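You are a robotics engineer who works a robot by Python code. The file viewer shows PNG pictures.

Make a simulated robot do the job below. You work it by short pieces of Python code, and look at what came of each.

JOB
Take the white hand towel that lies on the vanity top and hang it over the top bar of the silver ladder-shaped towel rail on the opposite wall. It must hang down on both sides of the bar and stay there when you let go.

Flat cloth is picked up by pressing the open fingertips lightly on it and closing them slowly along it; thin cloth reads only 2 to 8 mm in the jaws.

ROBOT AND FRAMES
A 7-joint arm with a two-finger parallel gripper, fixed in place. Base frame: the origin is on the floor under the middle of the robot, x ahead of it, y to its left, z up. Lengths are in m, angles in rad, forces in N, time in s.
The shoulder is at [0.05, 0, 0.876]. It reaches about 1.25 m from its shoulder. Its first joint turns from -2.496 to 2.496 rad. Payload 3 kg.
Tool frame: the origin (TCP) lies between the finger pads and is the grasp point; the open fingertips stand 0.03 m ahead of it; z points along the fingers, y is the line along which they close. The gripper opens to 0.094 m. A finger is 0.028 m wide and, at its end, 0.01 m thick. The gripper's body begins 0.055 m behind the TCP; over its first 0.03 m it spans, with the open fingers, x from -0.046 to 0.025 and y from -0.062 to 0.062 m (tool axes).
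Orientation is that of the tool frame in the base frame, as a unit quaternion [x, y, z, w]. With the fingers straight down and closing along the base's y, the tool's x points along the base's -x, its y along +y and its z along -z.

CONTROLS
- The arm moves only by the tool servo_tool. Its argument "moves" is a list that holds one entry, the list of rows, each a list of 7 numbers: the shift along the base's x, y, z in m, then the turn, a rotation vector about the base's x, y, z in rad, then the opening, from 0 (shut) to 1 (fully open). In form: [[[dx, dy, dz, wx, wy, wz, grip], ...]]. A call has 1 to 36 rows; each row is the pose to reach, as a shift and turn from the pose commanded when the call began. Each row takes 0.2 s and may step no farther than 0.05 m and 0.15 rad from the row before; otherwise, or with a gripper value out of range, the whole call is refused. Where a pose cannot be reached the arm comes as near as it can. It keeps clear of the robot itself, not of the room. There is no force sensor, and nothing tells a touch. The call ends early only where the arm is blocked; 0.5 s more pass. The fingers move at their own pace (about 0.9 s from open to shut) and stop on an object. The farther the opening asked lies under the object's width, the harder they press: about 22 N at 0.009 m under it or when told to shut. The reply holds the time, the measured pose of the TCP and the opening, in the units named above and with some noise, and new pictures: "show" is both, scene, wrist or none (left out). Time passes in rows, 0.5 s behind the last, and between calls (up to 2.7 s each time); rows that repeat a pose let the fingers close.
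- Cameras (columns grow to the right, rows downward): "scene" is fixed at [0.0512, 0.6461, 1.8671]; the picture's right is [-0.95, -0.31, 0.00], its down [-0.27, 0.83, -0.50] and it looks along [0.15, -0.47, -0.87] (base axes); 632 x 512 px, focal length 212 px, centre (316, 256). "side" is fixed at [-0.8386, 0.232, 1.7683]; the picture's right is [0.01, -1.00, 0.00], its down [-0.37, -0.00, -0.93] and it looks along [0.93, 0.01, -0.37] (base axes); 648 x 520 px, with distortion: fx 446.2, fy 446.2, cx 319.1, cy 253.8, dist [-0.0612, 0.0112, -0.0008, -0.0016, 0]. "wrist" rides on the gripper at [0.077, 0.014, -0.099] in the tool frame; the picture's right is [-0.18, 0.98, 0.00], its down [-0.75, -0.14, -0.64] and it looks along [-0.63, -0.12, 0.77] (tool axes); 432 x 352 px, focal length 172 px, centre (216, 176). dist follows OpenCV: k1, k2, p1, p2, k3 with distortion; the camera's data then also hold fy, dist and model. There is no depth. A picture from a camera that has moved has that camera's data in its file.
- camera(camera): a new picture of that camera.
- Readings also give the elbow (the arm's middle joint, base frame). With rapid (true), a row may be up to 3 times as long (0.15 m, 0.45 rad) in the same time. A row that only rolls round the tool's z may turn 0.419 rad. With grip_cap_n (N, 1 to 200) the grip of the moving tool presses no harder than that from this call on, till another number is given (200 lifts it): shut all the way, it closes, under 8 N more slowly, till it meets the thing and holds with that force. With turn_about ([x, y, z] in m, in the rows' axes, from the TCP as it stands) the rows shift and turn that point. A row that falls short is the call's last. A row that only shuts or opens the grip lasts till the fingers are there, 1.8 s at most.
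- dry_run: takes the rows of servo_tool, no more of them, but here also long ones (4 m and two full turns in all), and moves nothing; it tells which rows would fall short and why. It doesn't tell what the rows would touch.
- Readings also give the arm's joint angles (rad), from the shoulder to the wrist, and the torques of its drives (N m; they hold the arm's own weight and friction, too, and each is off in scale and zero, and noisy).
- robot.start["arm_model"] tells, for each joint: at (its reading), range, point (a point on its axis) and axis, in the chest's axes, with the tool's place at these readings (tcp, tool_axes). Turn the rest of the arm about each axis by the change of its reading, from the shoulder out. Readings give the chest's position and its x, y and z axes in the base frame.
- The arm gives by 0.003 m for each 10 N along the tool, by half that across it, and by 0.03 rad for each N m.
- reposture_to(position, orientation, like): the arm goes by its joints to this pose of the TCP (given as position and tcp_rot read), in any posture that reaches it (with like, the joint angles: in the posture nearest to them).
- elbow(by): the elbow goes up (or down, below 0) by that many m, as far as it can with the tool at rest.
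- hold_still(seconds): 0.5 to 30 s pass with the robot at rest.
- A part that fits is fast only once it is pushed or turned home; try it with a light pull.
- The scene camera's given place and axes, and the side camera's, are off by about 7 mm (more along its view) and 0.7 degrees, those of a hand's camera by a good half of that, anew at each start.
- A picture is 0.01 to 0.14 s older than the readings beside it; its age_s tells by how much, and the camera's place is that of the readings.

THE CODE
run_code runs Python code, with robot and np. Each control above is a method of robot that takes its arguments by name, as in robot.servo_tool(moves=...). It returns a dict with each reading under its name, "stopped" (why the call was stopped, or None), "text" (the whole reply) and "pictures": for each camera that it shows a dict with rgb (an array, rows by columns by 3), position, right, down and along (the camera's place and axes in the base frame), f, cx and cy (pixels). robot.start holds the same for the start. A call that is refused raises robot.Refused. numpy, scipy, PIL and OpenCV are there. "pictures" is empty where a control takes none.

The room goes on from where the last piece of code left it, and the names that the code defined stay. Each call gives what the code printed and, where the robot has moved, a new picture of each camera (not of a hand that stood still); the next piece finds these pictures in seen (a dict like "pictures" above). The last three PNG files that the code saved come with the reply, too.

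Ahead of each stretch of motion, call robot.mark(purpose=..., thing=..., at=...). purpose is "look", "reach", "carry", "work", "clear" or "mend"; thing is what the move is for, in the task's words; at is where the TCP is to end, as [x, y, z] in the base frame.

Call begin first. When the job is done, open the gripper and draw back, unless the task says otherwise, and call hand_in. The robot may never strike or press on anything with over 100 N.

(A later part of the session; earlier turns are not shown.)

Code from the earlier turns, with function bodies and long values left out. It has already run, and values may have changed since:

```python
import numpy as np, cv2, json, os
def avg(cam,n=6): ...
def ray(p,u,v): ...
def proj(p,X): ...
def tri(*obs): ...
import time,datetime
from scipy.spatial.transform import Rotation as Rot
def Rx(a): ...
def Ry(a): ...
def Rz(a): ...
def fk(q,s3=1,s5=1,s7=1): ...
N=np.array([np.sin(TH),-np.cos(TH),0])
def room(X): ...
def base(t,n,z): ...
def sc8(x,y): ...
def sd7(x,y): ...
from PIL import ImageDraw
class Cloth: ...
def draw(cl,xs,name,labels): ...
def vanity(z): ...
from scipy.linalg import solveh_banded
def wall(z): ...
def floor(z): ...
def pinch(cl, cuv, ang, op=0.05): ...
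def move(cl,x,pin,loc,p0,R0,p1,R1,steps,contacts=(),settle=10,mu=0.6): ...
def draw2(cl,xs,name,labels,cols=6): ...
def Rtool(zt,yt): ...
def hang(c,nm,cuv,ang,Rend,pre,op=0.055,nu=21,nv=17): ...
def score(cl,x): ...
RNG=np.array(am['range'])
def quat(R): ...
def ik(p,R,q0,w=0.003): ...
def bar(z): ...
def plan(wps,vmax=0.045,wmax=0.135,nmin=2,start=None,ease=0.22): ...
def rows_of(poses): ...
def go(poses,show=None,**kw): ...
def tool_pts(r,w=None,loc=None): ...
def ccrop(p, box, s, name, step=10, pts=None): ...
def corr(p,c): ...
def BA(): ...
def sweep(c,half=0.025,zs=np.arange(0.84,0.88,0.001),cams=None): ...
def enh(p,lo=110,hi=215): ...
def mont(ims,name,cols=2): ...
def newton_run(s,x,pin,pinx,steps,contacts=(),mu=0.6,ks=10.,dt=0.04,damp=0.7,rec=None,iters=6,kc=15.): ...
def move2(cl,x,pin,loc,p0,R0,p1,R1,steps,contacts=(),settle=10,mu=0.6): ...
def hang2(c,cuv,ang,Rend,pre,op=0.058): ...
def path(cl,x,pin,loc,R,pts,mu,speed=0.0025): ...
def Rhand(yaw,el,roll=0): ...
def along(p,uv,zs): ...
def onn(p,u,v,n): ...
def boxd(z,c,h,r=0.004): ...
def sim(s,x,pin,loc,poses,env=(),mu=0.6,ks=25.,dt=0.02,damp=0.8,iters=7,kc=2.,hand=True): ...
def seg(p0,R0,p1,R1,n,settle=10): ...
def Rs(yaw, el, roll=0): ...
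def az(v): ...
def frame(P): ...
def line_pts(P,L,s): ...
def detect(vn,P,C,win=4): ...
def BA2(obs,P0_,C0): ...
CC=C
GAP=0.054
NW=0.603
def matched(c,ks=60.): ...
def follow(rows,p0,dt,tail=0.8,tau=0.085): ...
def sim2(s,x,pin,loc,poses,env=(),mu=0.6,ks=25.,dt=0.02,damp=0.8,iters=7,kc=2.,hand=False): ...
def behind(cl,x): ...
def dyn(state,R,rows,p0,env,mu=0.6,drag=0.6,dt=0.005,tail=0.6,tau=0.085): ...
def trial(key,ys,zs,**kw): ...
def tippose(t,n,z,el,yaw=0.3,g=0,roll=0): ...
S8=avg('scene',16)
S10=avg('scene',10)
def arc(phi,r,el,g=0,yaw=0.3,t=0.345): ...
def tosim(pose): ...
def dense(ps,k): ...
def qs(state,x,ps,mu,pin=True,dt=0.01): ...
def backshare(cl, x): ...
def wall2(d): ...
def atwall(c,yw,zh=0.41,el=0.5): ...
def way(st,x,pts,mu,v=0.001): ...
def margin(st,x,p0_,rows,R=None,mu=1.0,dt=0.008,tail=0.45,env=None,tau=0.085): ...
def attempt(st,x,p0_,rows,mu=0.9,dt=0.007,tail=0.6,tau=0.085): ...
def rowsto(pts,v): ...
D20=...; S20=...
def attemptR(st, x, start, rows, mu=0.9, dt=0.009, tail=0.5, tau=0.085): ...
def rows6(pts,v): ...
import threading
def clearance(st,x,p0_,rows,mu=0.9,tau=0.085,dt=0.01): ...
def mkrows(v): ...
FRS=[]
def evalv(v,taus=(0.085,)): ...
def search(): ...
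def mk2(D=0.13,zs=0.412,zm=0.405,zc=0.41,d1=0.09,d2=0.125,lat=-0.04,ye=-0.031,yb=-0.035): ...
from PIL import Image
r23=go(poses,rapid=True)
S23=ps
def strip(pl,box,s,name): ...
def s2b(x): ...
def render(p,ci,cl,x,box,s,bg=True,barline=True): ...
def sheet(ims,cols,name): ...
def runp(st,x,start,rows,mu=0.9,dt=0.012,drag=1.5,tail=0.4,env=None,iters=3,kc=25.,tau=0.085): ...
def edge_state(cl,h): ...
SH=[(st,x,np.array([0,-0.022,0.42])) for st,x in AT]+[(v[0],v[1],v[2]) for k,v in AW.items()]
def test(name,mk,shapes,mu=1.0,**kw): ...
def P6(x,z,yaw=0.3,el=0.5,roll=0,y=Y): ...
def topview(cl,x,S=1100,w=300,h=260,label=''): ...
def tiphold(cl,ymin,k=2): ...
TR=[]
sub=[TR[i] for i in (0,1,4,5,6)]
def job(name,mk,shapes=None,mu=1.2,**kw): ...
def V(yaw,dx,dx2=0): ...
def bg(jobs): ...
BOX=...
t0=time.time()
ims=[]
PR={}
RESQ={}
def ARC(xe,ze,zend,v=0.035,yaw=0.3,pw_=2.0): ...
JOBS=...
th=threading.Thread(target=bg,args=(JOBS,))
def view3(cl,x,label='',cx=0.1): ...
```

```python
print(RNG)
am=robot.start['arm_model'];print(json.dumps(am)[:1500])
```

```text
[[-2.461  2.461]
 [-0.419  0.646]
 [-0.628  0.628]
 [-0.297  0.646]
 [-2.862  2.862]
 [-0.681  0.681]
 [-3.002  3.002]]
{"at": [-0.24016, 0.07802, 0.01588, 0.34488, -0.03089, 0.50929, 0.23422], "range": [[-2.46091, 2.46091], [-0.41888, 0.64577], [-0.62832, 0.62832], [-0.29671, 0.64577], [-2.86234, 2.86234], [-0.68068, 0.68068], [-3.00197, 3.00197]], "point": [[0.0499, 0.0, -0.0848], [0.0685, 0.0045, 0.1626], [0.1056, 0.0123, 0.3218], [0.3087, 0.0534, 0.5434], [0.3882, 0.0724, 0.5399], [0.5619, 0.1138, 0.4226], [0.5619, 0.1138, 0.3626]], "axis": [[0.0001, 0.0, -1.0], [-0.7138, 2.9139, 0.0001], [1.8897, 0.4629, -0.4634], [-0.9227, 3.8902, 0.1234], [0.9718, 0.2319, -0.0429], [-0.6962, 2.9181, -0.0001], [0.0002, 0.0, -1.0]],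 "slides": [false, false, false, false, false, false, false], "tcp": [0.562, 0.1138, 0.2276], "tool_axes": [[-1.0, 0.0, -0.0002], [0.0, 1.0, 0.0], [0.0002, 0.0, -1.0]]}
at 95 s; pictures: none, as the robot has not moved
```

```python
qnow=np.array(r23['joint angles'])
def palmgap(t,n,z,el,yaw,roll=0):
    p,R,_=tippose(t,n,z,el,yaw,0,roll);c=[p+R@[x,y,zz] for x in (-0.046,0.025) for y in (-0.062,0.062) for zz in (-0.055,-0.085)]
    return NW-max(room(k)[1] for k in c)
for t in (0.28,0.38):
  for z in (1.87,1.93):
    print('t',t,'z',z)
    for el in (0.4,0.55,0.7,0.9):
        s=''
        for yaw in (0.0,-0.3,-0.6,-0.9):
            p,R,_=tippose(t,0.575,z,el,yaw);q,e1,e2=ik(p,R,qnow)
            s+=f'  yaw {yaw:+.1f}: {e1*1000:4.0f}mm {e2:.2f} gap {palmgap(t,0.575,z,el,yaw):.3f} q6 {q[5]:+.2f}|'
        print(' el',el,s)
```

```text
t 0.28 z 1.87
 el 0.4   yaw +0.0:    0mm 0.00 gap 0.082 q6 +0.25|  yaw -0.3:    0mm 0.00 gap 0.066 q6 +0.35|  yaw -0.6:   22mm 0.05 gap 0.047 q6 +0.40|  yaw -0.9:   48mm 0.13 gap 0.026 q6 +0.44|
 el 0.55   yaw +0.0:    0mm 0.00 gap 0.068 q6 +0.19|  yaw -0.3:    0mm 0.00 gap 0.053 q6 +0.30|  yaw -0.6:    3mm 0.01 gap 0.035 q6 +0.37|  yaw -0.9:   30mm 0.07 gap 0.017 q6 +0.41|
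 el 0.7   yaw +0.0:    0mm 0.00 gap 0.053 q6 +0.19|  yaw -0.3:    0mm 0.00 gap 0.038 q6 +0.28|  yaw -0.6:    0mm 0.00 gap 0.023 q6 +0.37|  yaw -0.9:   13mm 0.03 gap 0.008 q6 +0.39|
 el 0.9   yaw +0.0:    0mm 0.00 gap 0.032 q6 +0.26|  yaw -0.3:    0mm 0.00 gap 0.018 q6 +0.29|  yaw -0.6:    0mm 0.00 gap 0.006 q6 +0.35|  yaw -0.9:    0mm 0.00 gap -0.005 q6 +0.40|
t 0.28 z 1.93
 el 0.4   yaw +0.0:   15mm 0.03 gap 0.082 q6 +0.30|  yaw -0.3:   33mm 0.07 gap 0.066 q6 +0.33|  yaw -0.6:   56mm 0.13 gap 0.047 q6 +0.37|  yaw -0.9:   80mm 0.20 gap 0.026 q6 +0.41|
 el 0.55   yaw +0.0:    0mm 0.00 gap 0.068 q6 +0.22|  yaw -0.3:   15mm 0.03 gap 0.053 q6 +0.29|  yaw -0.6:   38mm 0.08 gap 0.035 q6 +0.34|  yaw -0.9:   62mm 0.15 gap 0.017 q6 +0.38|
 el 0.7   yaw +0.0:    0mm 0.00 gap 0.053 q6 +0.16|  yaw -0.3:    0mm 0.00 gap 0.038 q6 +0.26|  yaw -0.6:   21mm 0.04 gap 0.023 q6 +0.31|  yaw -0.9:   45mm 0.10 gap 0.008 q6 +0.35|
 el 0.9   yaw +0.0:    0mm 0.00 gap 0.032 q6 +0.17|  yaw -0.3:    0mm 0.00 gap 0.018 q6 +0.24|  yaw -0.6:    3mm 0.00 gap 0.006 q6 +0.27|  yaw -0.9:   24mm 0.05 gap -0.005 q6 +0.32|
t 0.38 z 1.87
 el 0.4   yaw +0.0:    1mm 0.00 gap 0.082 q6 +0.32|  yaw -0.3:   25mm 0.06 gap 0.066 q6 +0.36|  yaw -0.6:   52mm 0.13 gap 0.047 q6 +0.40|  yaw -0.9:   79mm 0.20 gap 0.026 q6 +0.44|
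 el 0.55   yaw +0.0:    0mm 0.00 gap 0.068 q6 +0.24|  yaw -0.3:    7mm 0.02 gap 0.053 q6 +0.32|  yaw -0.6:   34mm 0.08 gap 0.035 q6 +0.37|  yaw -0.9:   62mm 0.15 gap 0.017 q6 +0.42|
 el 0.7   yaw +0.0:    0mm 0.00 gap 0.053 q6 +0.21|  yaw -0.3:    0mm 0.00 gap 0.038 q6 +0.31|  yaw -0.6:   19mm 0.04 gap 0.023 q6 +0.35|  yaw -0.9:   45mm 0.11 gap 0.008 q6 +0.39|
 el 0.9   yaw +0.0:    0mm 0.00 gap 0.032 q6 +0.23|  yaw -0.3:    0mm 0.00 gap 0.018 q6 +0.30|  yaw -0.6:    1mm 0.00 gap 0.006 q6 +0.32|  yaw -0.9:   25mm 0.06 gap -0.005 q6 +0.36|
t 0.38 z 1.93
 el 0.4   yaw +0.0:   39mm 0.08 gap 0.082 q6 +0.29|  yaw -0.3:   60mm 0.13 gap 0.066 q6 +0.33|  yaw -0.6:   85mm 0.20 gap 0.047 q6 +0.37|  yaw -0.9:  110mm 0.27 gap 0.026 q6 +0.41|
 el 0.55   yaw +0.0:   22mm 0.04 gap 0.068 q6 +0.25|  yaw -0.3:   44mm 0.09 gap 0.053 q6 +0.29|  yaw -0.6:   68mm 0.15 gap 0.035 q6 +0.34|  yaw -0.9:   93mm 0.22 gap 0.017 q6 +0.38|
 el 0.7   yaw +0.0:    7mm 0.01 gap 0.053 q6 +0.21|  yaw -0.3:   29mm 0.05 gap 0.038 q6 +0.26|  yaw -0.6:   52mm 0.11 gap 0.023 q6 +0.31|  yaw -0.9:   76mm 0.17 gap 0.008 q6 +0.36|
 el 0.9   yaw +0.0:    0mm 0.00 gap 0.032 q6 +0.18|  yaw -0.3:   13mm 0.02 gap 0.018 q6 +0.23|  yaw -0.6:   35mm 0.07 gap 0.006 q6 +0.28|  yaw -0.9:   56mm 0.12 gap -0.005 q6 +0.33|
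at 95 s; pictures: none, as the robot has not moved
```

```python
q=corr(S23,CC[0])
for uv in ((235,118),(250,111),(246,90),(216,97),(243,60),(212,88)):
    print(uv,[room(onn(q,*uv,n)).round(3).tolist() for n in (0.49,0.53,0.59)])
q=corr(S8,CC[0]);print('S8 tip',room(onn(q,228,106,0.585)),'loop',room(onn(q,230,99,0.51)))
q=corr(S10,CC[0]);print('S10 tip',room(onn(q,240,143,0.57)),room(onn(q,251,102,0.58)),room(onn(q,217,130,0.58)))
q=corr(S20,CC[0]);print('S20',room(onn(q,222,80,0.565)),room(onn(q,178,60,0.565)),room(onn(q,229,64,0.57)))
print(room(tri([(corr(S20,CC[0]),229,64),(corr(D20,CC[1]),449.5,140)])[0]) if True else '')
```

```text
(235, 118) [[0.377, 0.49, 1.435], [0.372, 0.53, 1.415], [0.364, 0.59, 1.387]]
(250, 111) [[0.314, 0.49, 1.445], [0.307, 0.53, 1.427], [0.295, 0.59, 1.399]]
(246, 90) [[0.31, 0.49, 1.513], [0.302, 0.53, 1.497], [0.29, 0.59, 1.474]]
(216, 97) [[0.418, 0.49, 1.512], [0.415, 0.53, 1.497], [0.41, 0.59, 1.473]]
(243, 60) [[0.296, 0.49, 1.593], [0.288, 0.53, 1.581], [0.275, 0.59, 1.563]]
(212, 88) [[0.42, 0.49, 1.539], [0.417, 0.53, 1.524], [0.413, 0.59, 1.503]]
S8 tip [0.377 0.585 1.437] loop [0.371 0.51  1.489]
S10 tip [0.379 0.57  1.292] [0.284 0.58  1.434] [0.453 0.58  1.364]
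S20 [0.371 0.565 1.528] [0.485 0.565 1.6  ] [0.331 0.57  1.566]
Traceback (most recent call last):
  File "code94", line 8, in <module>
    print(room(tri([(corr(S20,CC[0]),229,64),(corr(D20,CC[1]),449.5,140)])[0]) if True else '')
               ~~~^^^^^^^^^^^^^^^^^^^^^^^^^^^^^^^^^^^^^^^^^^^^^^^^^^^^^^^^
  File "code3", line 21, in tri
    for p,(u,v) in obs:
          ^^^^^
ValueError: too many values to unpack (expected 2)
at 95 s; pictures: none, as the robot has not moved
```

```python
HB=[(np.array([0,0,-0.105]),np.array([0.025,0.058,0.02])),(np.array([0,0,-0.055]),np.array([0.013,0.016,0.025])),(np.array([0,0,-0.2]),np.array([0.035,0.04,0.08]))]
def sim3(s,x,pin,loc,poses,mub=1.0,muw=0.6,ks=150.,dt=0.01,drag=1.0,iters=4,kc=30.,hand=True,rb=0.012,v=None,usebar=True,keep=1):
    n=s.n;M=s.m/9.81/dt**2;v=np.zeros_like(x) if v is None else v;ev=0.004*dt;Qd,low,bw,lin=s.pre;I=np.eye(3);k2=kc/0.002;hist=[];E=s.E;damp=1-drag*dt;ne=len(E)
    def barc(z,ids):
        a=z[E[ids,0]][:,1:]-[-GAP,0];b=z[E[ids,1]][:,1:]-[-GAP,0];d=b-a
        w=np.clip(-(a*d).sum(1)/((d*d).sum(1)+1e-9),0,1);c=a+w[:,None]*d;l=np.linalg.norm(c,axis=1)+1e-9
        nr=np.zeros((len(ids),3));nr[:,1:]=c/l[:,None];return l-rb,nr,w
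    for it0,(p,R) in enumerate(poses):
        W=np.zeros(n);px=np.zeros_like(x)
        if len(pin): W[pin]=200;px[pin]=p+loc@R.T
        free=np.ones(n);free[pin]=0
        y=x+damp*v;y[:,2]-=9.81*dt*dt
        hid=np.zeros(0,int)
        if hand:
            L=(x+v-p)@R;D=[boxd(L,*b) for b in HB];d=np.array([a for a,b in D]);k=d.argmin(0);hn=np.array([b for a,b in D])[k,np.arange(n)]@R.T;d=d.min(0)
            hid=np.where((d<0.008)&(free>0))[0];hn=hn[hid];h0=((x+v)[hid]*hn).sum(1)-d[hid]
        pw0=np.maximum(x[:,1]+0.002,0)*free;lw=np.minimum(0.5*k2*pw0**2,0.004)*muw
        ids=np.zeros(0,int)
        if usebar:
            dd,_,_=barc(x,np.arange(ne));ids=np.where(dd<0.015)[0]
        d0,n0,w0=barc(x,ids);lb=np.minimum(0.5*k2*np.maximum(-d0,0)**2,0.01)*mub;P0=I-n0[:,:,None]*n0[:,None,:];ea,eb=E[ids,0],E[ids,1]
        def eg(z,hess=False):
            d=s.D@z;l=np.sqrt((d*d).sum(1));Qz=s.Q@z;r=z-y;rp=z-px
            pw=np.maximum(z[:,1]+0.002,0)*free;u=z-x;uw=u*[1,0,1];un=np.sqrt((uw*uw).sum(1)+ev**2)
            ph=np.maximum(h0-(z[hid]*hn).sum(1),0) if len(hid) else np.zeros(0)
            db,nb,wb=barc(z,ids);pb=np.maximum(-db,0);ub=np.einsum('nij,nj->ni',P0,u[ea]*(1-w0)[:,None]+u[eb]*w0[:,None]);ubn=np.sqrt((ub*ub).sum(1)+ev**2)
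            e=0.5*(M@(r*r).sum(1))+0.5*ks*np.sum((l-s.l0)**2)+0.5*np.sum(z*Qz)+0.5*(W@(rp*rp).sum(1))+k2/6*(np.sum(pw**3)+np.sum(pb**3)+np.sum(ph**3))+lw@un+lb@ubn
            if not hess: return e
            g=M[:,None]*r+ks*s.D.T@(d*(1-s.l0/l)[:,None])+Qz+W[:,None]*rp+(lw/un)[:,None]*uw;g[:,1]+=0.5*k2*pw*pw
            Hd=(M+W)[:,None,None]*I;Hd[:,1,1]+=k2*pw;Hd[:,0,0]+=lw/un;Hd[:,2,2]+=lw/un
            if len(hid): g[hid]-=0.5*k2*(ph*ph)[:,None]*hn;Hd[hid]+=(k2*ph)[:,None,None]*hn[:,:,None]*hn[:,None,:]
            uu=d/l[:,None];uu=uu[:,:,None]*uu[:,None,:];He=ks*(uu+np.maximum(1-s.l0/l,0)[:,None,None]*(I-uu));Haa=He.copy();Hbb=He.copy();Hab=-He
            if len(ids):
                fn=-0.5*k2*(pb*pb)[:,None]*nb;ft=(lb/ubn)[:,None]*ub
                np.add.at(g,ea,fn*(1-wb)[:,None]+ft*(1-w0)[:,None]);np.add.at(g,eb,fn*wb[:,None]+ft*w0[:,None])
                Kn=(k2*pb)[:,None,None]*nb[:,:,None]*nb[:,None,:];Kt=(lb/ubn)[:,None,None]*P0;c=lambda a:a[:,None,None]
                Haa[ids]+=Kn*c((1-wb)**2)+Kt*c((1-w0)**2);Hbb[ids]+=Kn*c(wb**2)+Kt*c(w0**2);Hab[ids]+=Kn*c(wb*(1-wb))+Kt*c(w0*(1-w0))
            return e,g,np.bincount(lin,np.concatenate([Haa.ravel(),Hbb.ravel(),Hab.ravel(),Hab.ravel(),Hd.ravel(),Qd])[low],bw*3*n).reshape(bw,3*n)
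        z=x+damp*v
        for it in range(iters):
            e,g,ab=eg(z,True);dz=-solveh_banded(ab,g.ravel(),lower=True,check_finite=False,overwrite_ab=True).reshape(-1,3);st=min(1,0.005/abs(dz).max())
            while st>0.005 and eg(z+st*dz)>e: st*=0.5
            z=z+st*dz
            if abs(dz).max()<2e-5: break
        v=z-x;x=z;hist.append(x)
    return x,np.array(hist)
def run3(st,x,start,rows,dt=0.01,tail=0.4,tau=0.085,**kw):
    A=np.array(rows,float);s0=np.array(start,float)
    ts,Pth=follow(A[:,:3],s0[:3].copy(),dt,tail,tau);_,An=follow(A[:,3:],s0[3:].copy(),dt,tail,tau)
    return sim3(st[0],x,st[2],st[3],((p,Rs(*a)) for p,a in zip(Pth,An)),dt=dt,**kw)
# free shapes with the hand present
t0=time.time();FS=[]
s0=[0.04,-0.161,0.417,0.3,0.52,0]
for st,x in FRS:
    x1,h=run3(st,x+s0[:3],s0,[s0]*4,dt=0.02,drag=5,usebar=False);FS.append((st,x1))
print(time.time()-t0)
sw3=[[0.02,-0.096,0.41,0.3,0.54,0],[0,-0.031,0.415,0.3,0.56,0],[-0.008,-0.035,0.325,0.3,0.36,0],[-0.008,-0.035,0.2,0.3,0.12,0],[-0.008,-0.029,0.186,0.3,0.08,0]]
ims=[]
for drag in (0.5,2.5):
    for st,x in FS:
        x1,h=run3(st,x,s0,sw3,dt=0.008,drag=drag,tail=0.7);print(drag,edge_state(st[0],h),time.time()-t0);ims.append(render(S23,0,st[0],x1,(170,0,290,170),3,False))
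sheet(ims,3,'m.png')
```

```text
1.8567688465118408
0.5 BBBBBBBBBBBBBBBBBBB 5.669862747192383
0.5 BBBBBBBBBBBBBBBBBBB 9.4558424949646
0.5 ooooooFFFoooBBBBBBB 13.601911306381226
2.5 BBBBBBBBBBBBBBBBBBB 17.489712715148926
2.5 BBBBBBBBBBBBBBBBBBB 21.43647837638855
2.5 BBBBBBBBBBBBBBBBBBB 25.536792516708374
at 95 s; pictures: m.png
```

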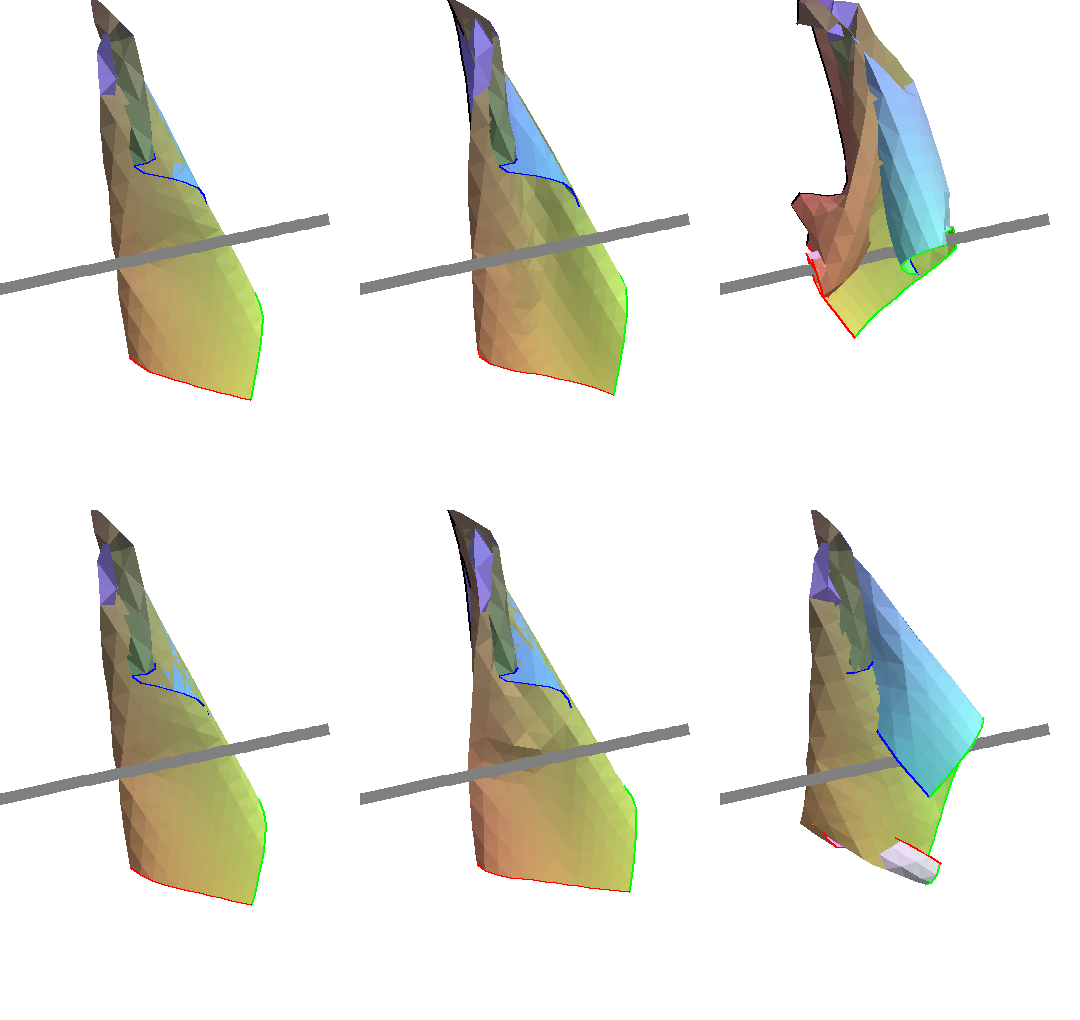

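```python
tgt=tippose(0.315,0.576,1.878,0.8,-0.3)
poses=plan([tgt],vmax=0.03,wmax=0.13)
print(len(poses),palmgap(0.315,0.576,1.878,0.8,-0.3))
for p,R,g in poses:
    c=[p+R@[x,y,zz] for x in (-0.046,0.025) for y in (-0.062,0.062) for zz in (-0.055,-0.085)]
    f_=[p+R@[x,y,0.03] for x in (-0.014,0.014) for y in (-0.012,0.012)]
    print(room(p+0.03*R[:,2]),'palm gap',round(NW-max(room(k)[1] for k in c),3),'tip gap',round(NW-max(room(k)[1] for k in f_),3))
r=robot.dry_run(moves=[rows_of(poses)]);print(r['text'])
q,e1,e2=ik(tgt[0],tgt[1],qnow);print(q,e1,e2);print([room(k).round(2).tolist() for k in fk(q)[2][-7:]])
```

```text
10 0.02749154467587156
[0.352 0.574 1.71 ] palm gap 0.097 tip gap 0.024
[0.348 0.575 1.725] palm gap 0.093 tip gap 0.022
[0.343 0.577 1.748] palm gap 0.088 tip gap 0.021
[0.338 0.577 1.77 ] palm gap 0.082 tip gap 0.02
[0.333 0.578 1.792] palm gap 0.076 tip gap 0.02
[0.328 0.578 1.814] palm gap 0.063 tip gap 0.018
[0.324 0.578 1.836] palm gap 0.051 tip gap 0.016
[0.319 0.577 1.858] palm gap 0.039 tip gap 0.015
[0.316 0.576 1.873] palm gap 0.03 tip gap 0.015
[0.315 0.576 1.878] palm gap 0.027 tip gap 0.015
every row is in reach
[ 0.306  0.107 -0.147  0.173 -1.89   0.281 -0.035] 2.486004831265247e-06 2.23282113902207e-05
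[[0.24, 0.21, 1.53], [0.29, 0.27, 1.57], [0.33, 0.31, 1.61], [0.36, 0.37, 1.66], [0.36, 0.43, 1.72], [0.35, 0.47, 1.76], [0.32, 0.56, 1.86]]
at 95 s; pictures: scene, wrist, side
```

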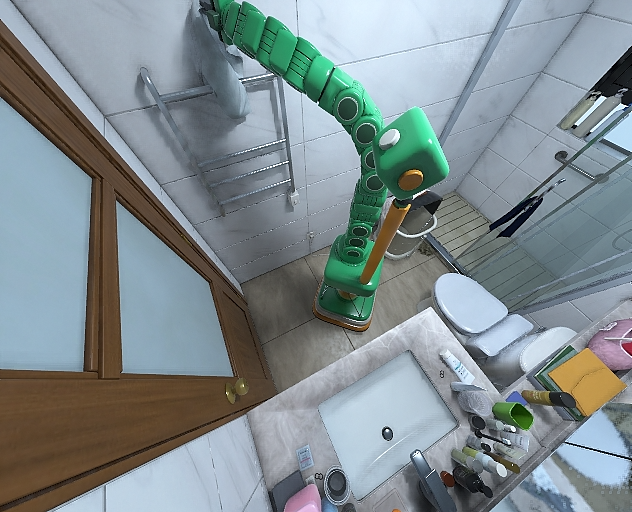

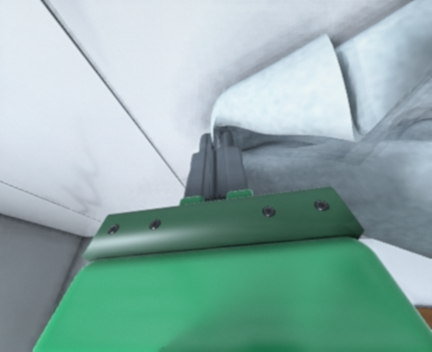

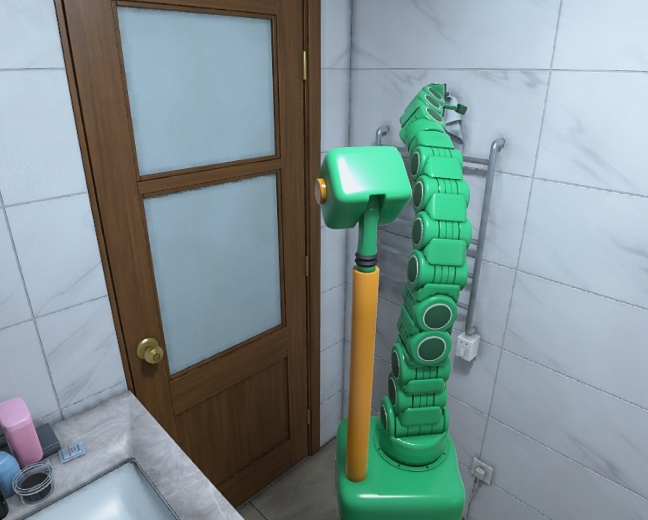

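```python
def series(cam,n):
    out=[]
    for i in range(n):
        r=robot.camera(camera=cam);p=r['pictures'][cam];out.append((r.get('time_s',np.nan)-p.get('age_s',0),p))
    return out
robot.mark(purpose="mend",thing="white hand towel",at=[float(x) for x in poses[-1][0]])
r24=go(poses)
SER=series('scene',10)
print([round(a,2) for a,b in SER])
S24=avg('scene',8);D24=avg('side',8);W24=avg('wrist',4)
sheet([ccrop(b,(170,0,290,120),3,None,20) for a,b in SER],5,'m.png')
sheet([ccrop(S24,(170,0,300,130),7,None,10),ccrop(D24,(400,10,510,190),5,None,10)],2,'m2.png')
```

```text
stopped None t 97.5 room [0.322 0.554 1.857] err [ 0.001 -0.002  0.   ] rot err [ 0.004 -0.002 -0.001] w 0.0045
  q [0.567, 0.103, -0.248, 0.138, -1.581, 0.265, -0.105] tau [-1.02, -21.96, 8.28, -3.83, -1.66, -0.21, 0.13] elbow [0.25  0.215 1.524]
[nan, nan, nan, nan, nan, nan, nan, nan, nan, nan]
at 99 s; pictures: scene, wrist, side, m.png, m2.png
```

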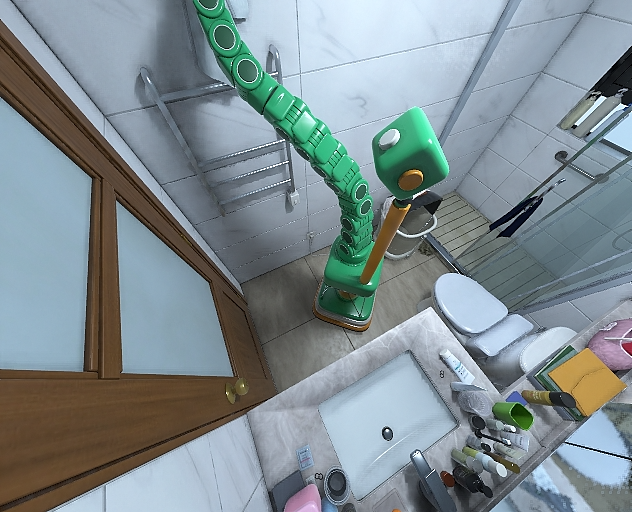

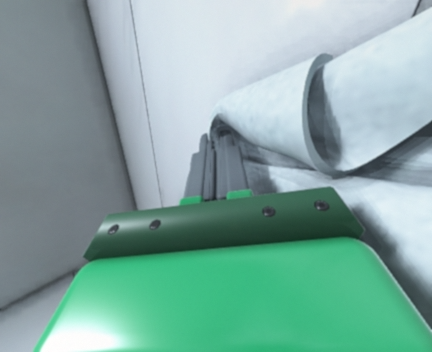

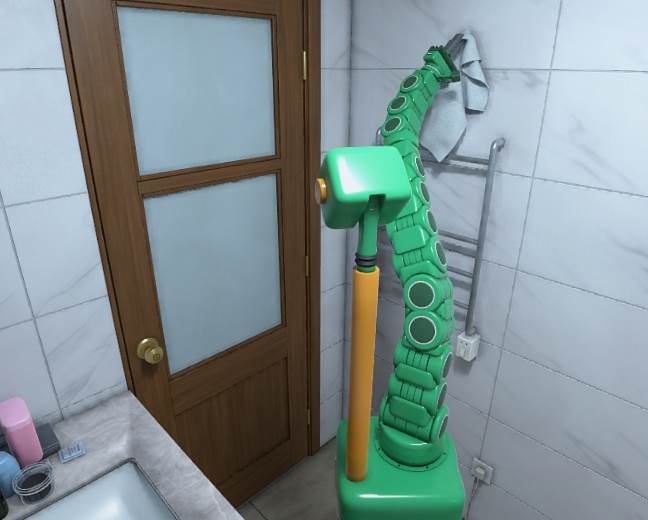

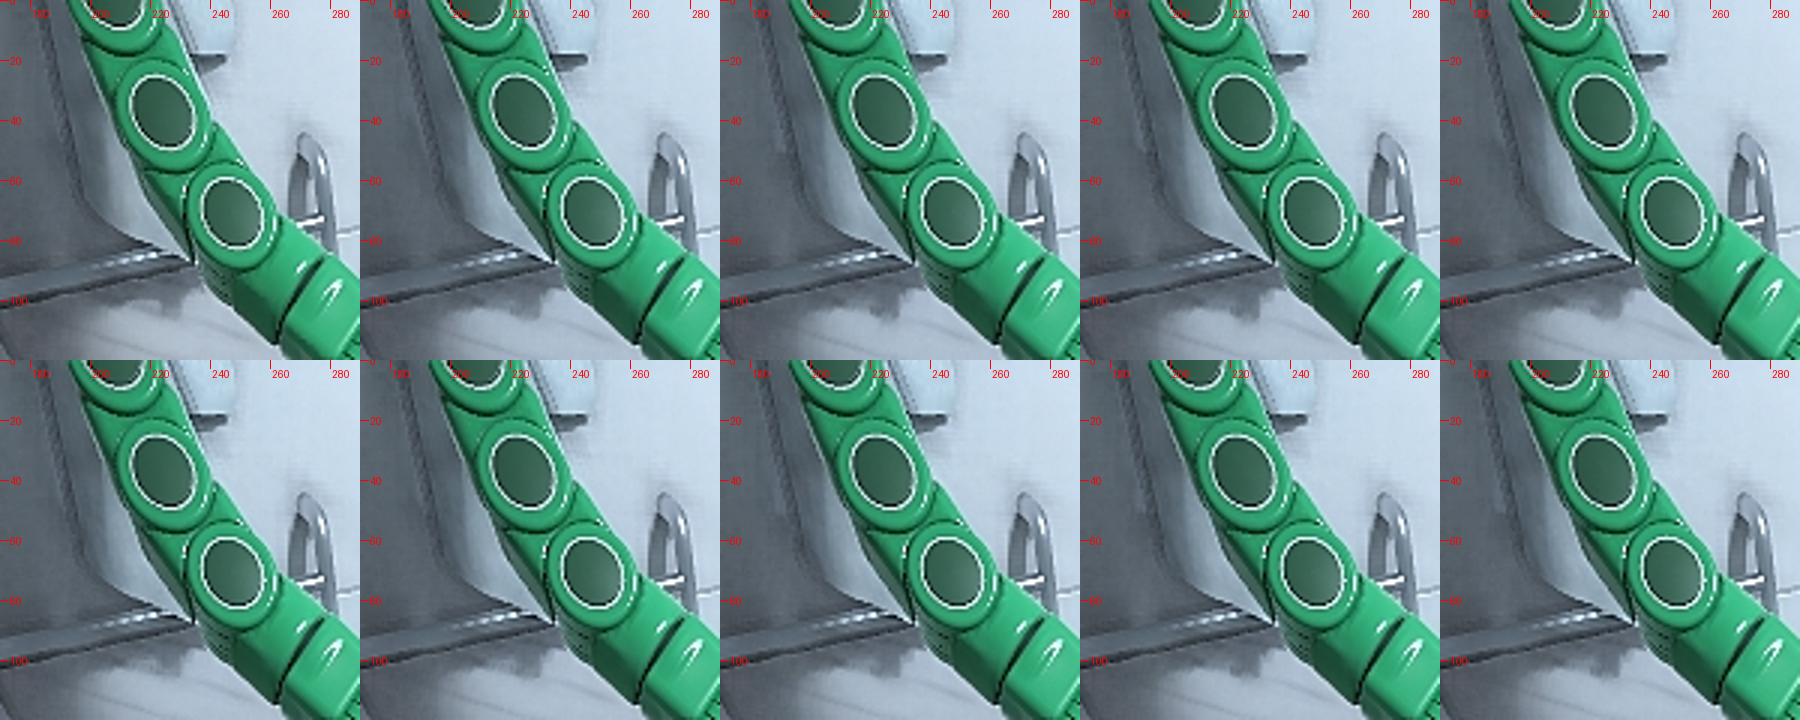

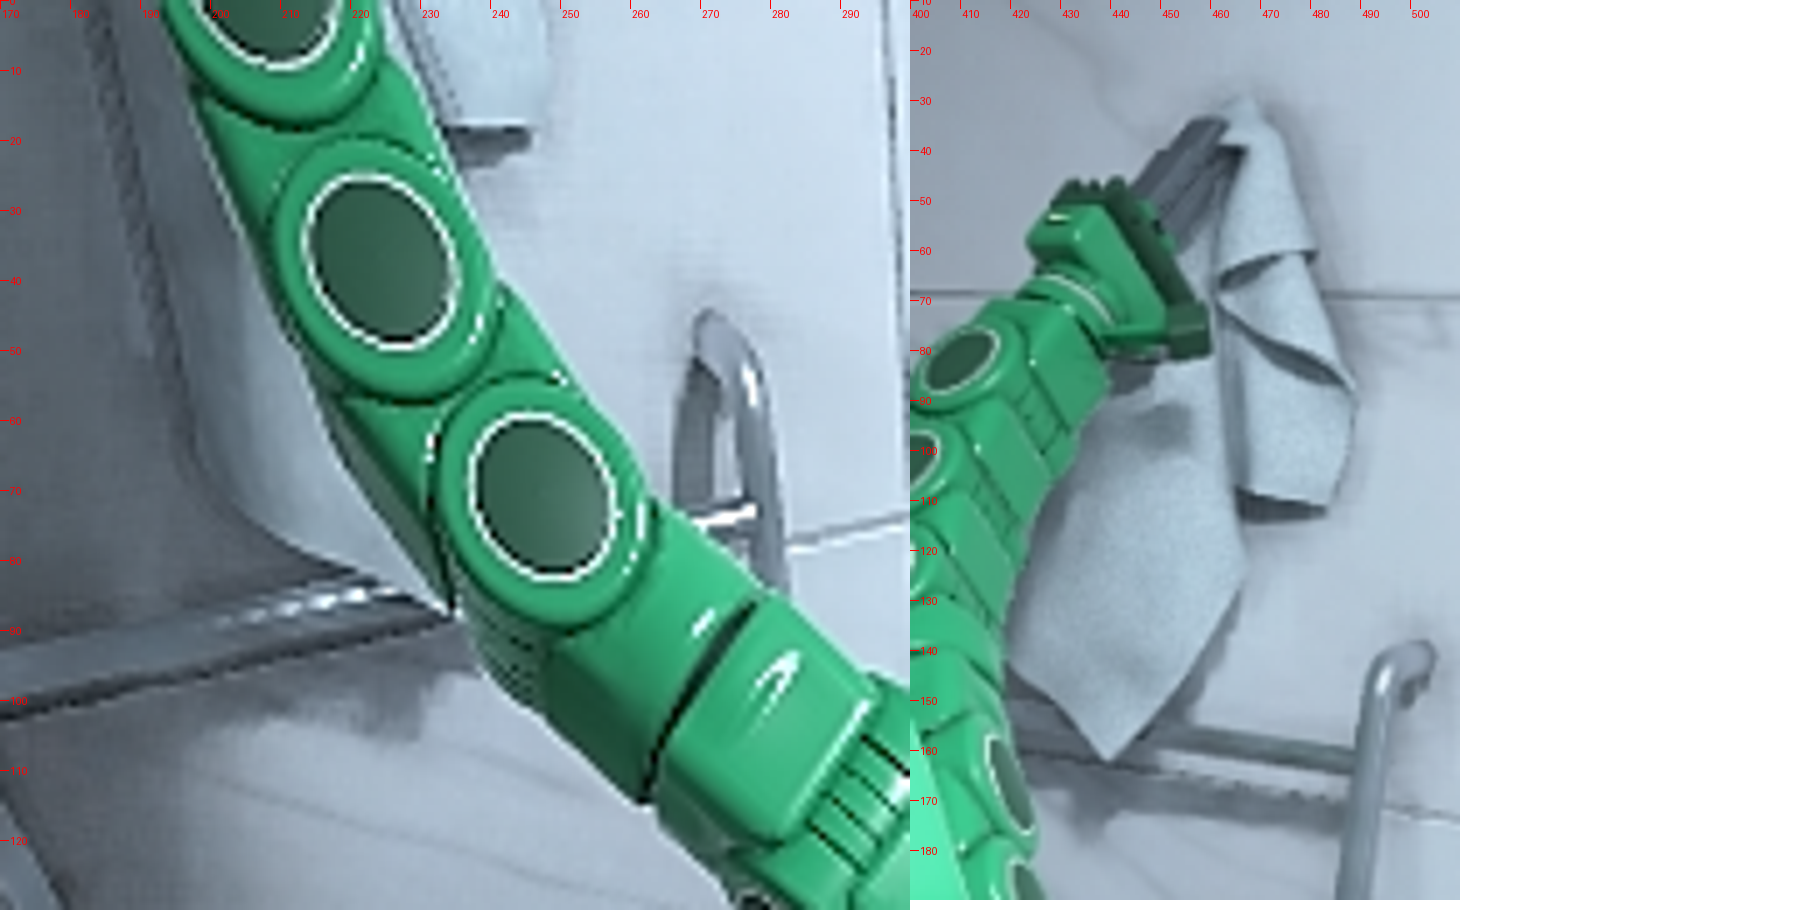

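```python
D24=avg('side',16);S24=avg('scene',12)
ccrop(enh(D24,70,200),(405,95,505,190),11,'m.png',5)
ccrop(enh(S24,60,200),(180,40,260,115),12,'m2.png',5)
print(robot.camera(camera='side').keys())
```

```text
dict_keys(['stopped', 'text', 'taken', 'pictures'])
at 99 s; pictures: m.png, m2.png
```

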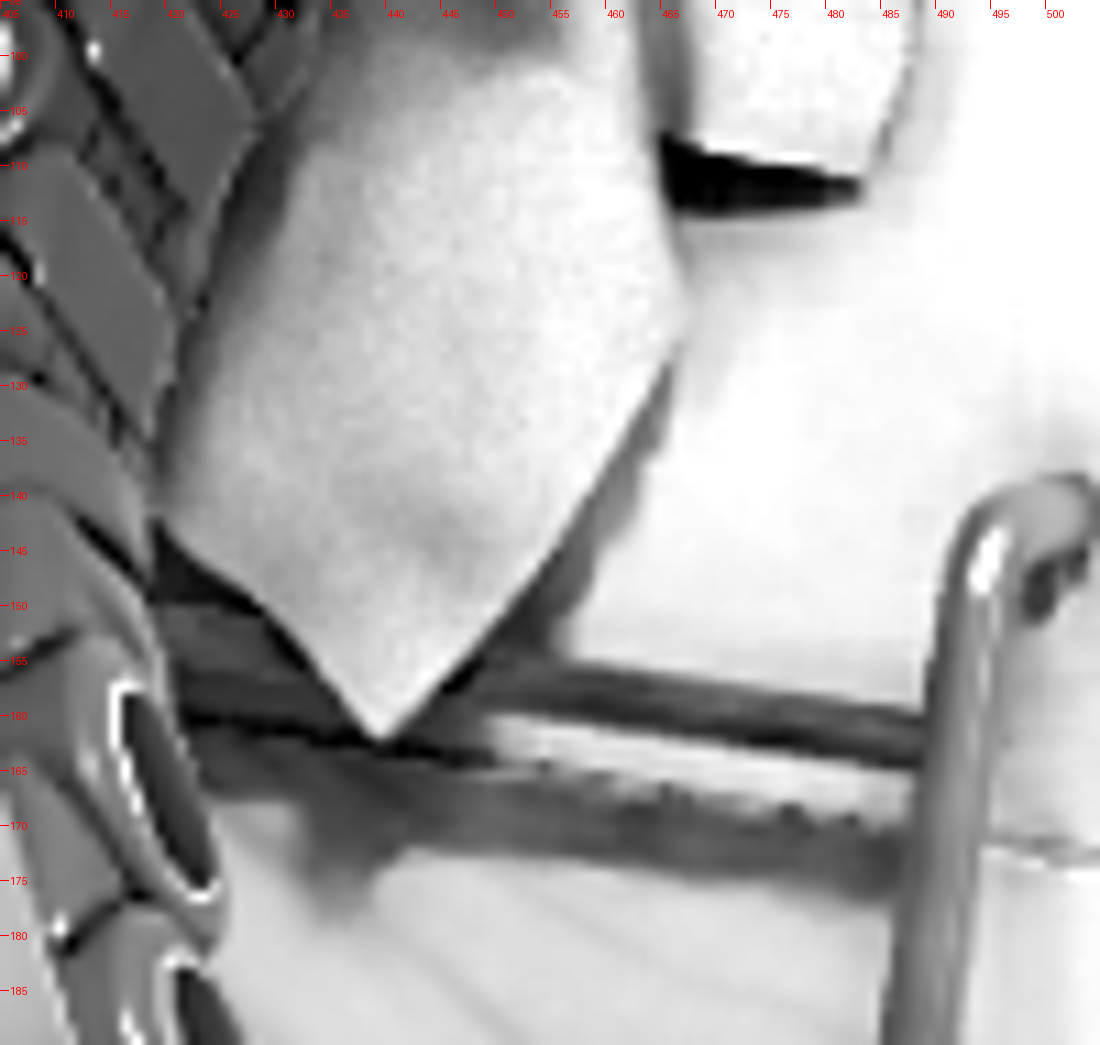

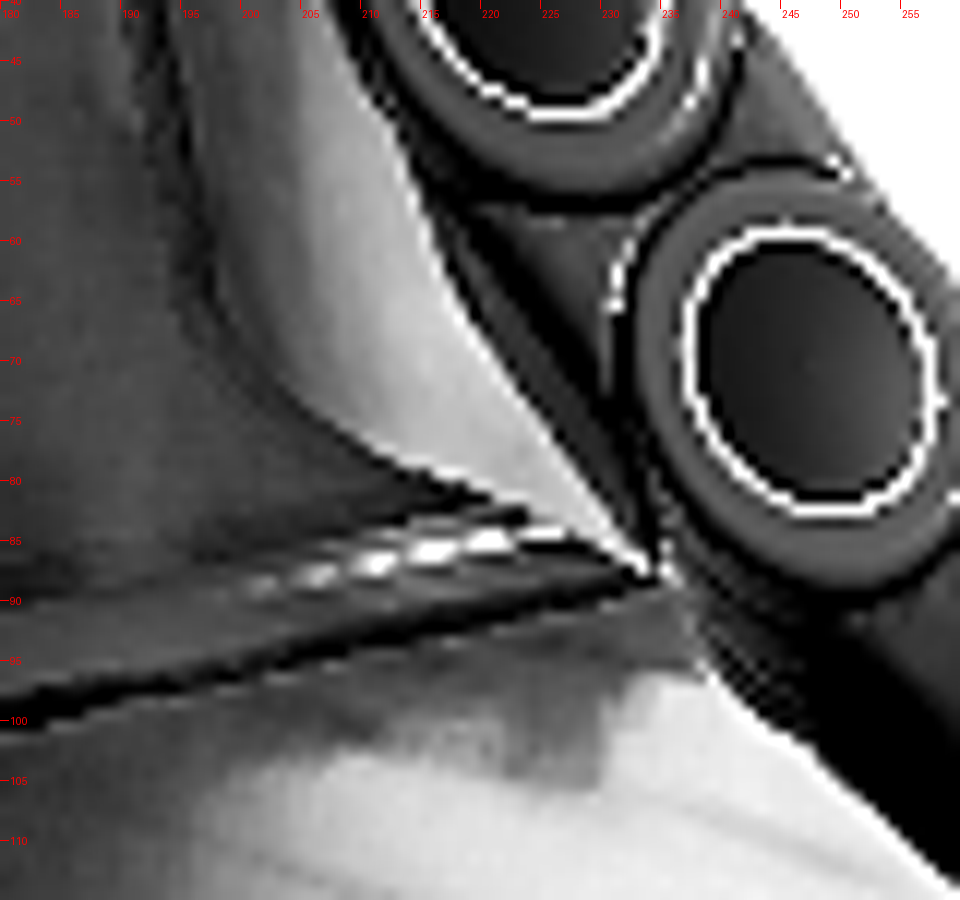

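```python
qs_=corr(S24,CC[0]);qd_=corr(D24,CC[1])
def edge3d(side_pts,scene_poly,qs_,qd_):
    sp_=np.array(scene_poly,float);dense_=np.vstack([np.linspace(a,b,30) for a,b in zip(sp_[:-1],sp_[1:])])
    for uv in side_pts:
        o,d=ray(qd_,*uv);ns=np.linspace(0.46,0.605,300);X=o+np.outer((ns-o@N)/(d@N),d);U=proj(qs_,X)
        dist=np.linalg.norm(U[:,None]-dense_[None],axis=2).min(1);k=dist.argmin();print(uv,room(X[k]),round(dist[k],2),U[k].round(1))
edge3d([(439.5,162.3),(435,157.5),(432,153.5),(428,149.5),(424,146.5),(420,143)],[(197.5,63),(200,69),(205,74.5),(211,78),(218,80),(224,82.5),(230,85.5),(236,89),(240,92)],qs_,qd_)
print(room(onn(qd_,467,124,0.58)),room(onn(qd_,483,111,0.59)))
print([ (round(float(p['age_s']),2)) for a,p in SER], robot.camera(camera='side')['text'][:300])
```

```text
(439.5, 162.3) [0.33  0.539 1.498] 0.05 [238.   90.5]
(435, 157.5) [0.345 0.533 1.512] 0.04 [233.3  87.4]
(432, 153.5) [0.361 0.539 1.523] 0.03 [227.5  84.3]
(428, 149.5) [0.378 0.541 1.533] 0.04 [221.3  81.4]
(424, 146.5) [0.392 0.536 1.542] 0.02 [216.8  79.7]
(420, 143) [0.412 0.541 1.551] 0.03 [209.5  77.1]
[0.269 0.58  1.622] [0.226 0.59  1.663]
[0.08, 0.07, 0.08, 0.09, 0.07, 0.09, 0.08, 0.1, 0.07, 0.07] taken
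at 99 s; pictures: none, as the robot has not moved
```

```python
r=robot.camera(camera='side');print(r['taken'],r['text'],{k:v for k,v in r['pictures']['side'].items() if k!='rgb'})
Rm=Rot.from_quat(r24['tcp_rot']).as_matrix();pm=np.array(r24['position'])
pts=[pm+Rm@[x,y,zz] for x in (-0.025,0.025) for y in (-0.062,0.062) for zz in (-0.055,-0.085)]+[pm+Rm@[0,0,0.03],pm+Rm@[0.077,0.014,-0.099]]
ccrop(D24,(410,20,490,100),12,'m.png',5,proj(qd_,np.array(pts)))
```

```text
taken {'position': array([-0.839,  0.232,  1.768]), 'right': array([ 0.011, -1.   ,  0.   ]), 'down': array([-0.373, -0.004, -0.928]), 'along': array([ 0.928,  0.011, -0.373]), 'f': 446.2, 'cx': 319.1, 'cy': 253.8, 'fy': 446.2, 'dist': array([-0.061,  0.011, -0.001, -0.002,  0.   ]), 'model': 'radial', 'age_s': 0.067}
at 99 s; pictures: m.png
```

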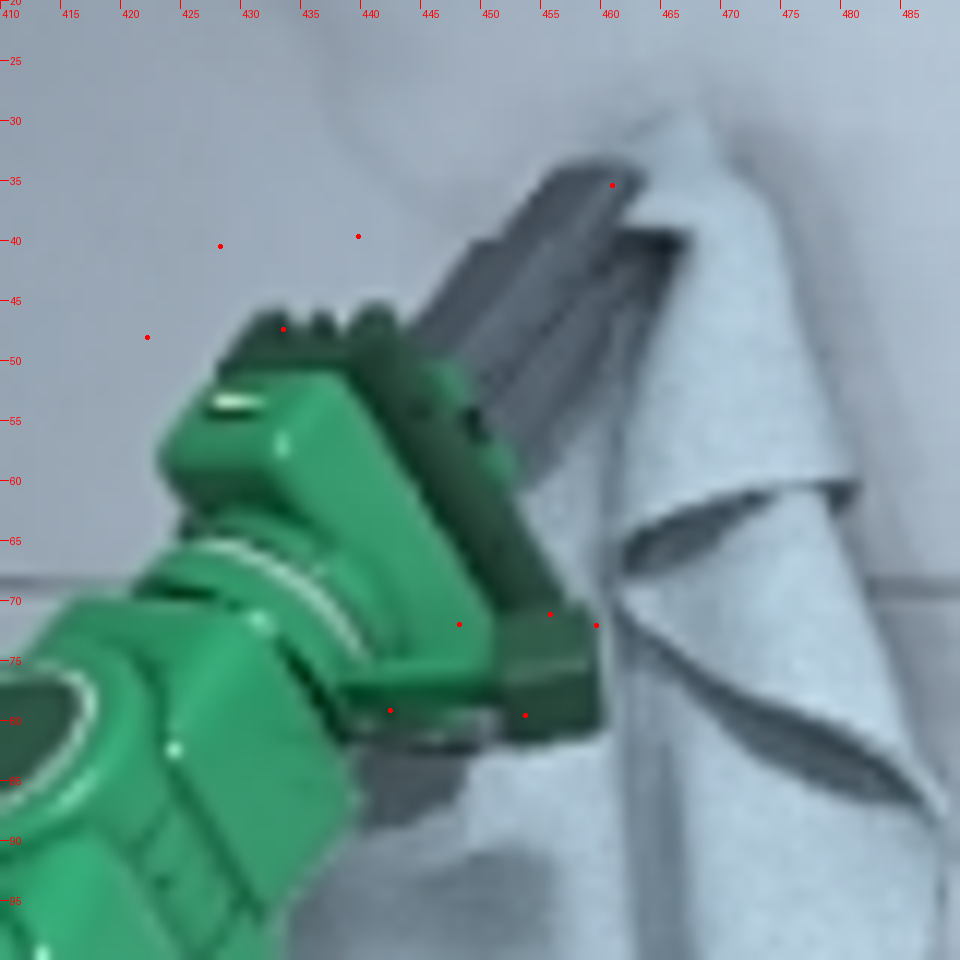

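```python
tgt=tippose(0.315,0.577,1.921,0.92,-0.3)
poses=plan([tgt],vmax=0.025,wmax=0.13)
print(len(poses),palmgap(0.315,0.577,1.921,0.92,-0.3))
r=robot.dry_run(moves=[rows_of(poses)]);print(r['text'])
if 'every row is in reach' in r['text']:
    robot.mark(purpose="mend",thing="white hand towel",at=[float(x) for x in poses[-1][0]])
    r25=go(poses)
    SER=series('side',10)
    S25=avg('scene',8);D25=avg('side',10);W25=avg('wrist',4)
    sheet([ccrop(b,(410,90,490,180),4,None,20) for a,b in SER],5,'m.png')
    sheet([ccrop(S25,(170,0,300,130),7,None,10),ccrop(D25,(400,10,510,190),5,None,10)],2,'m2.png')
```

```text
3 0.014476679097620515
every row is in reach
stopped None t 100.5 room [0.32  0.56  1.897] err [-0.     0.    -0.001] rot err [0.004 0.003 0.003] w 0.0045
  q [0.581, 0.164, -0.222, 0.051, -1.651, 0.244, -0.243] tau [-1.51, -24.37, 6.17, -2.62, -1.29, -0.39, 0.21] elbow [0.244 0.278 1.508]
at 101 s; pictures: scene, wrist, side, m.png, m2.png
```

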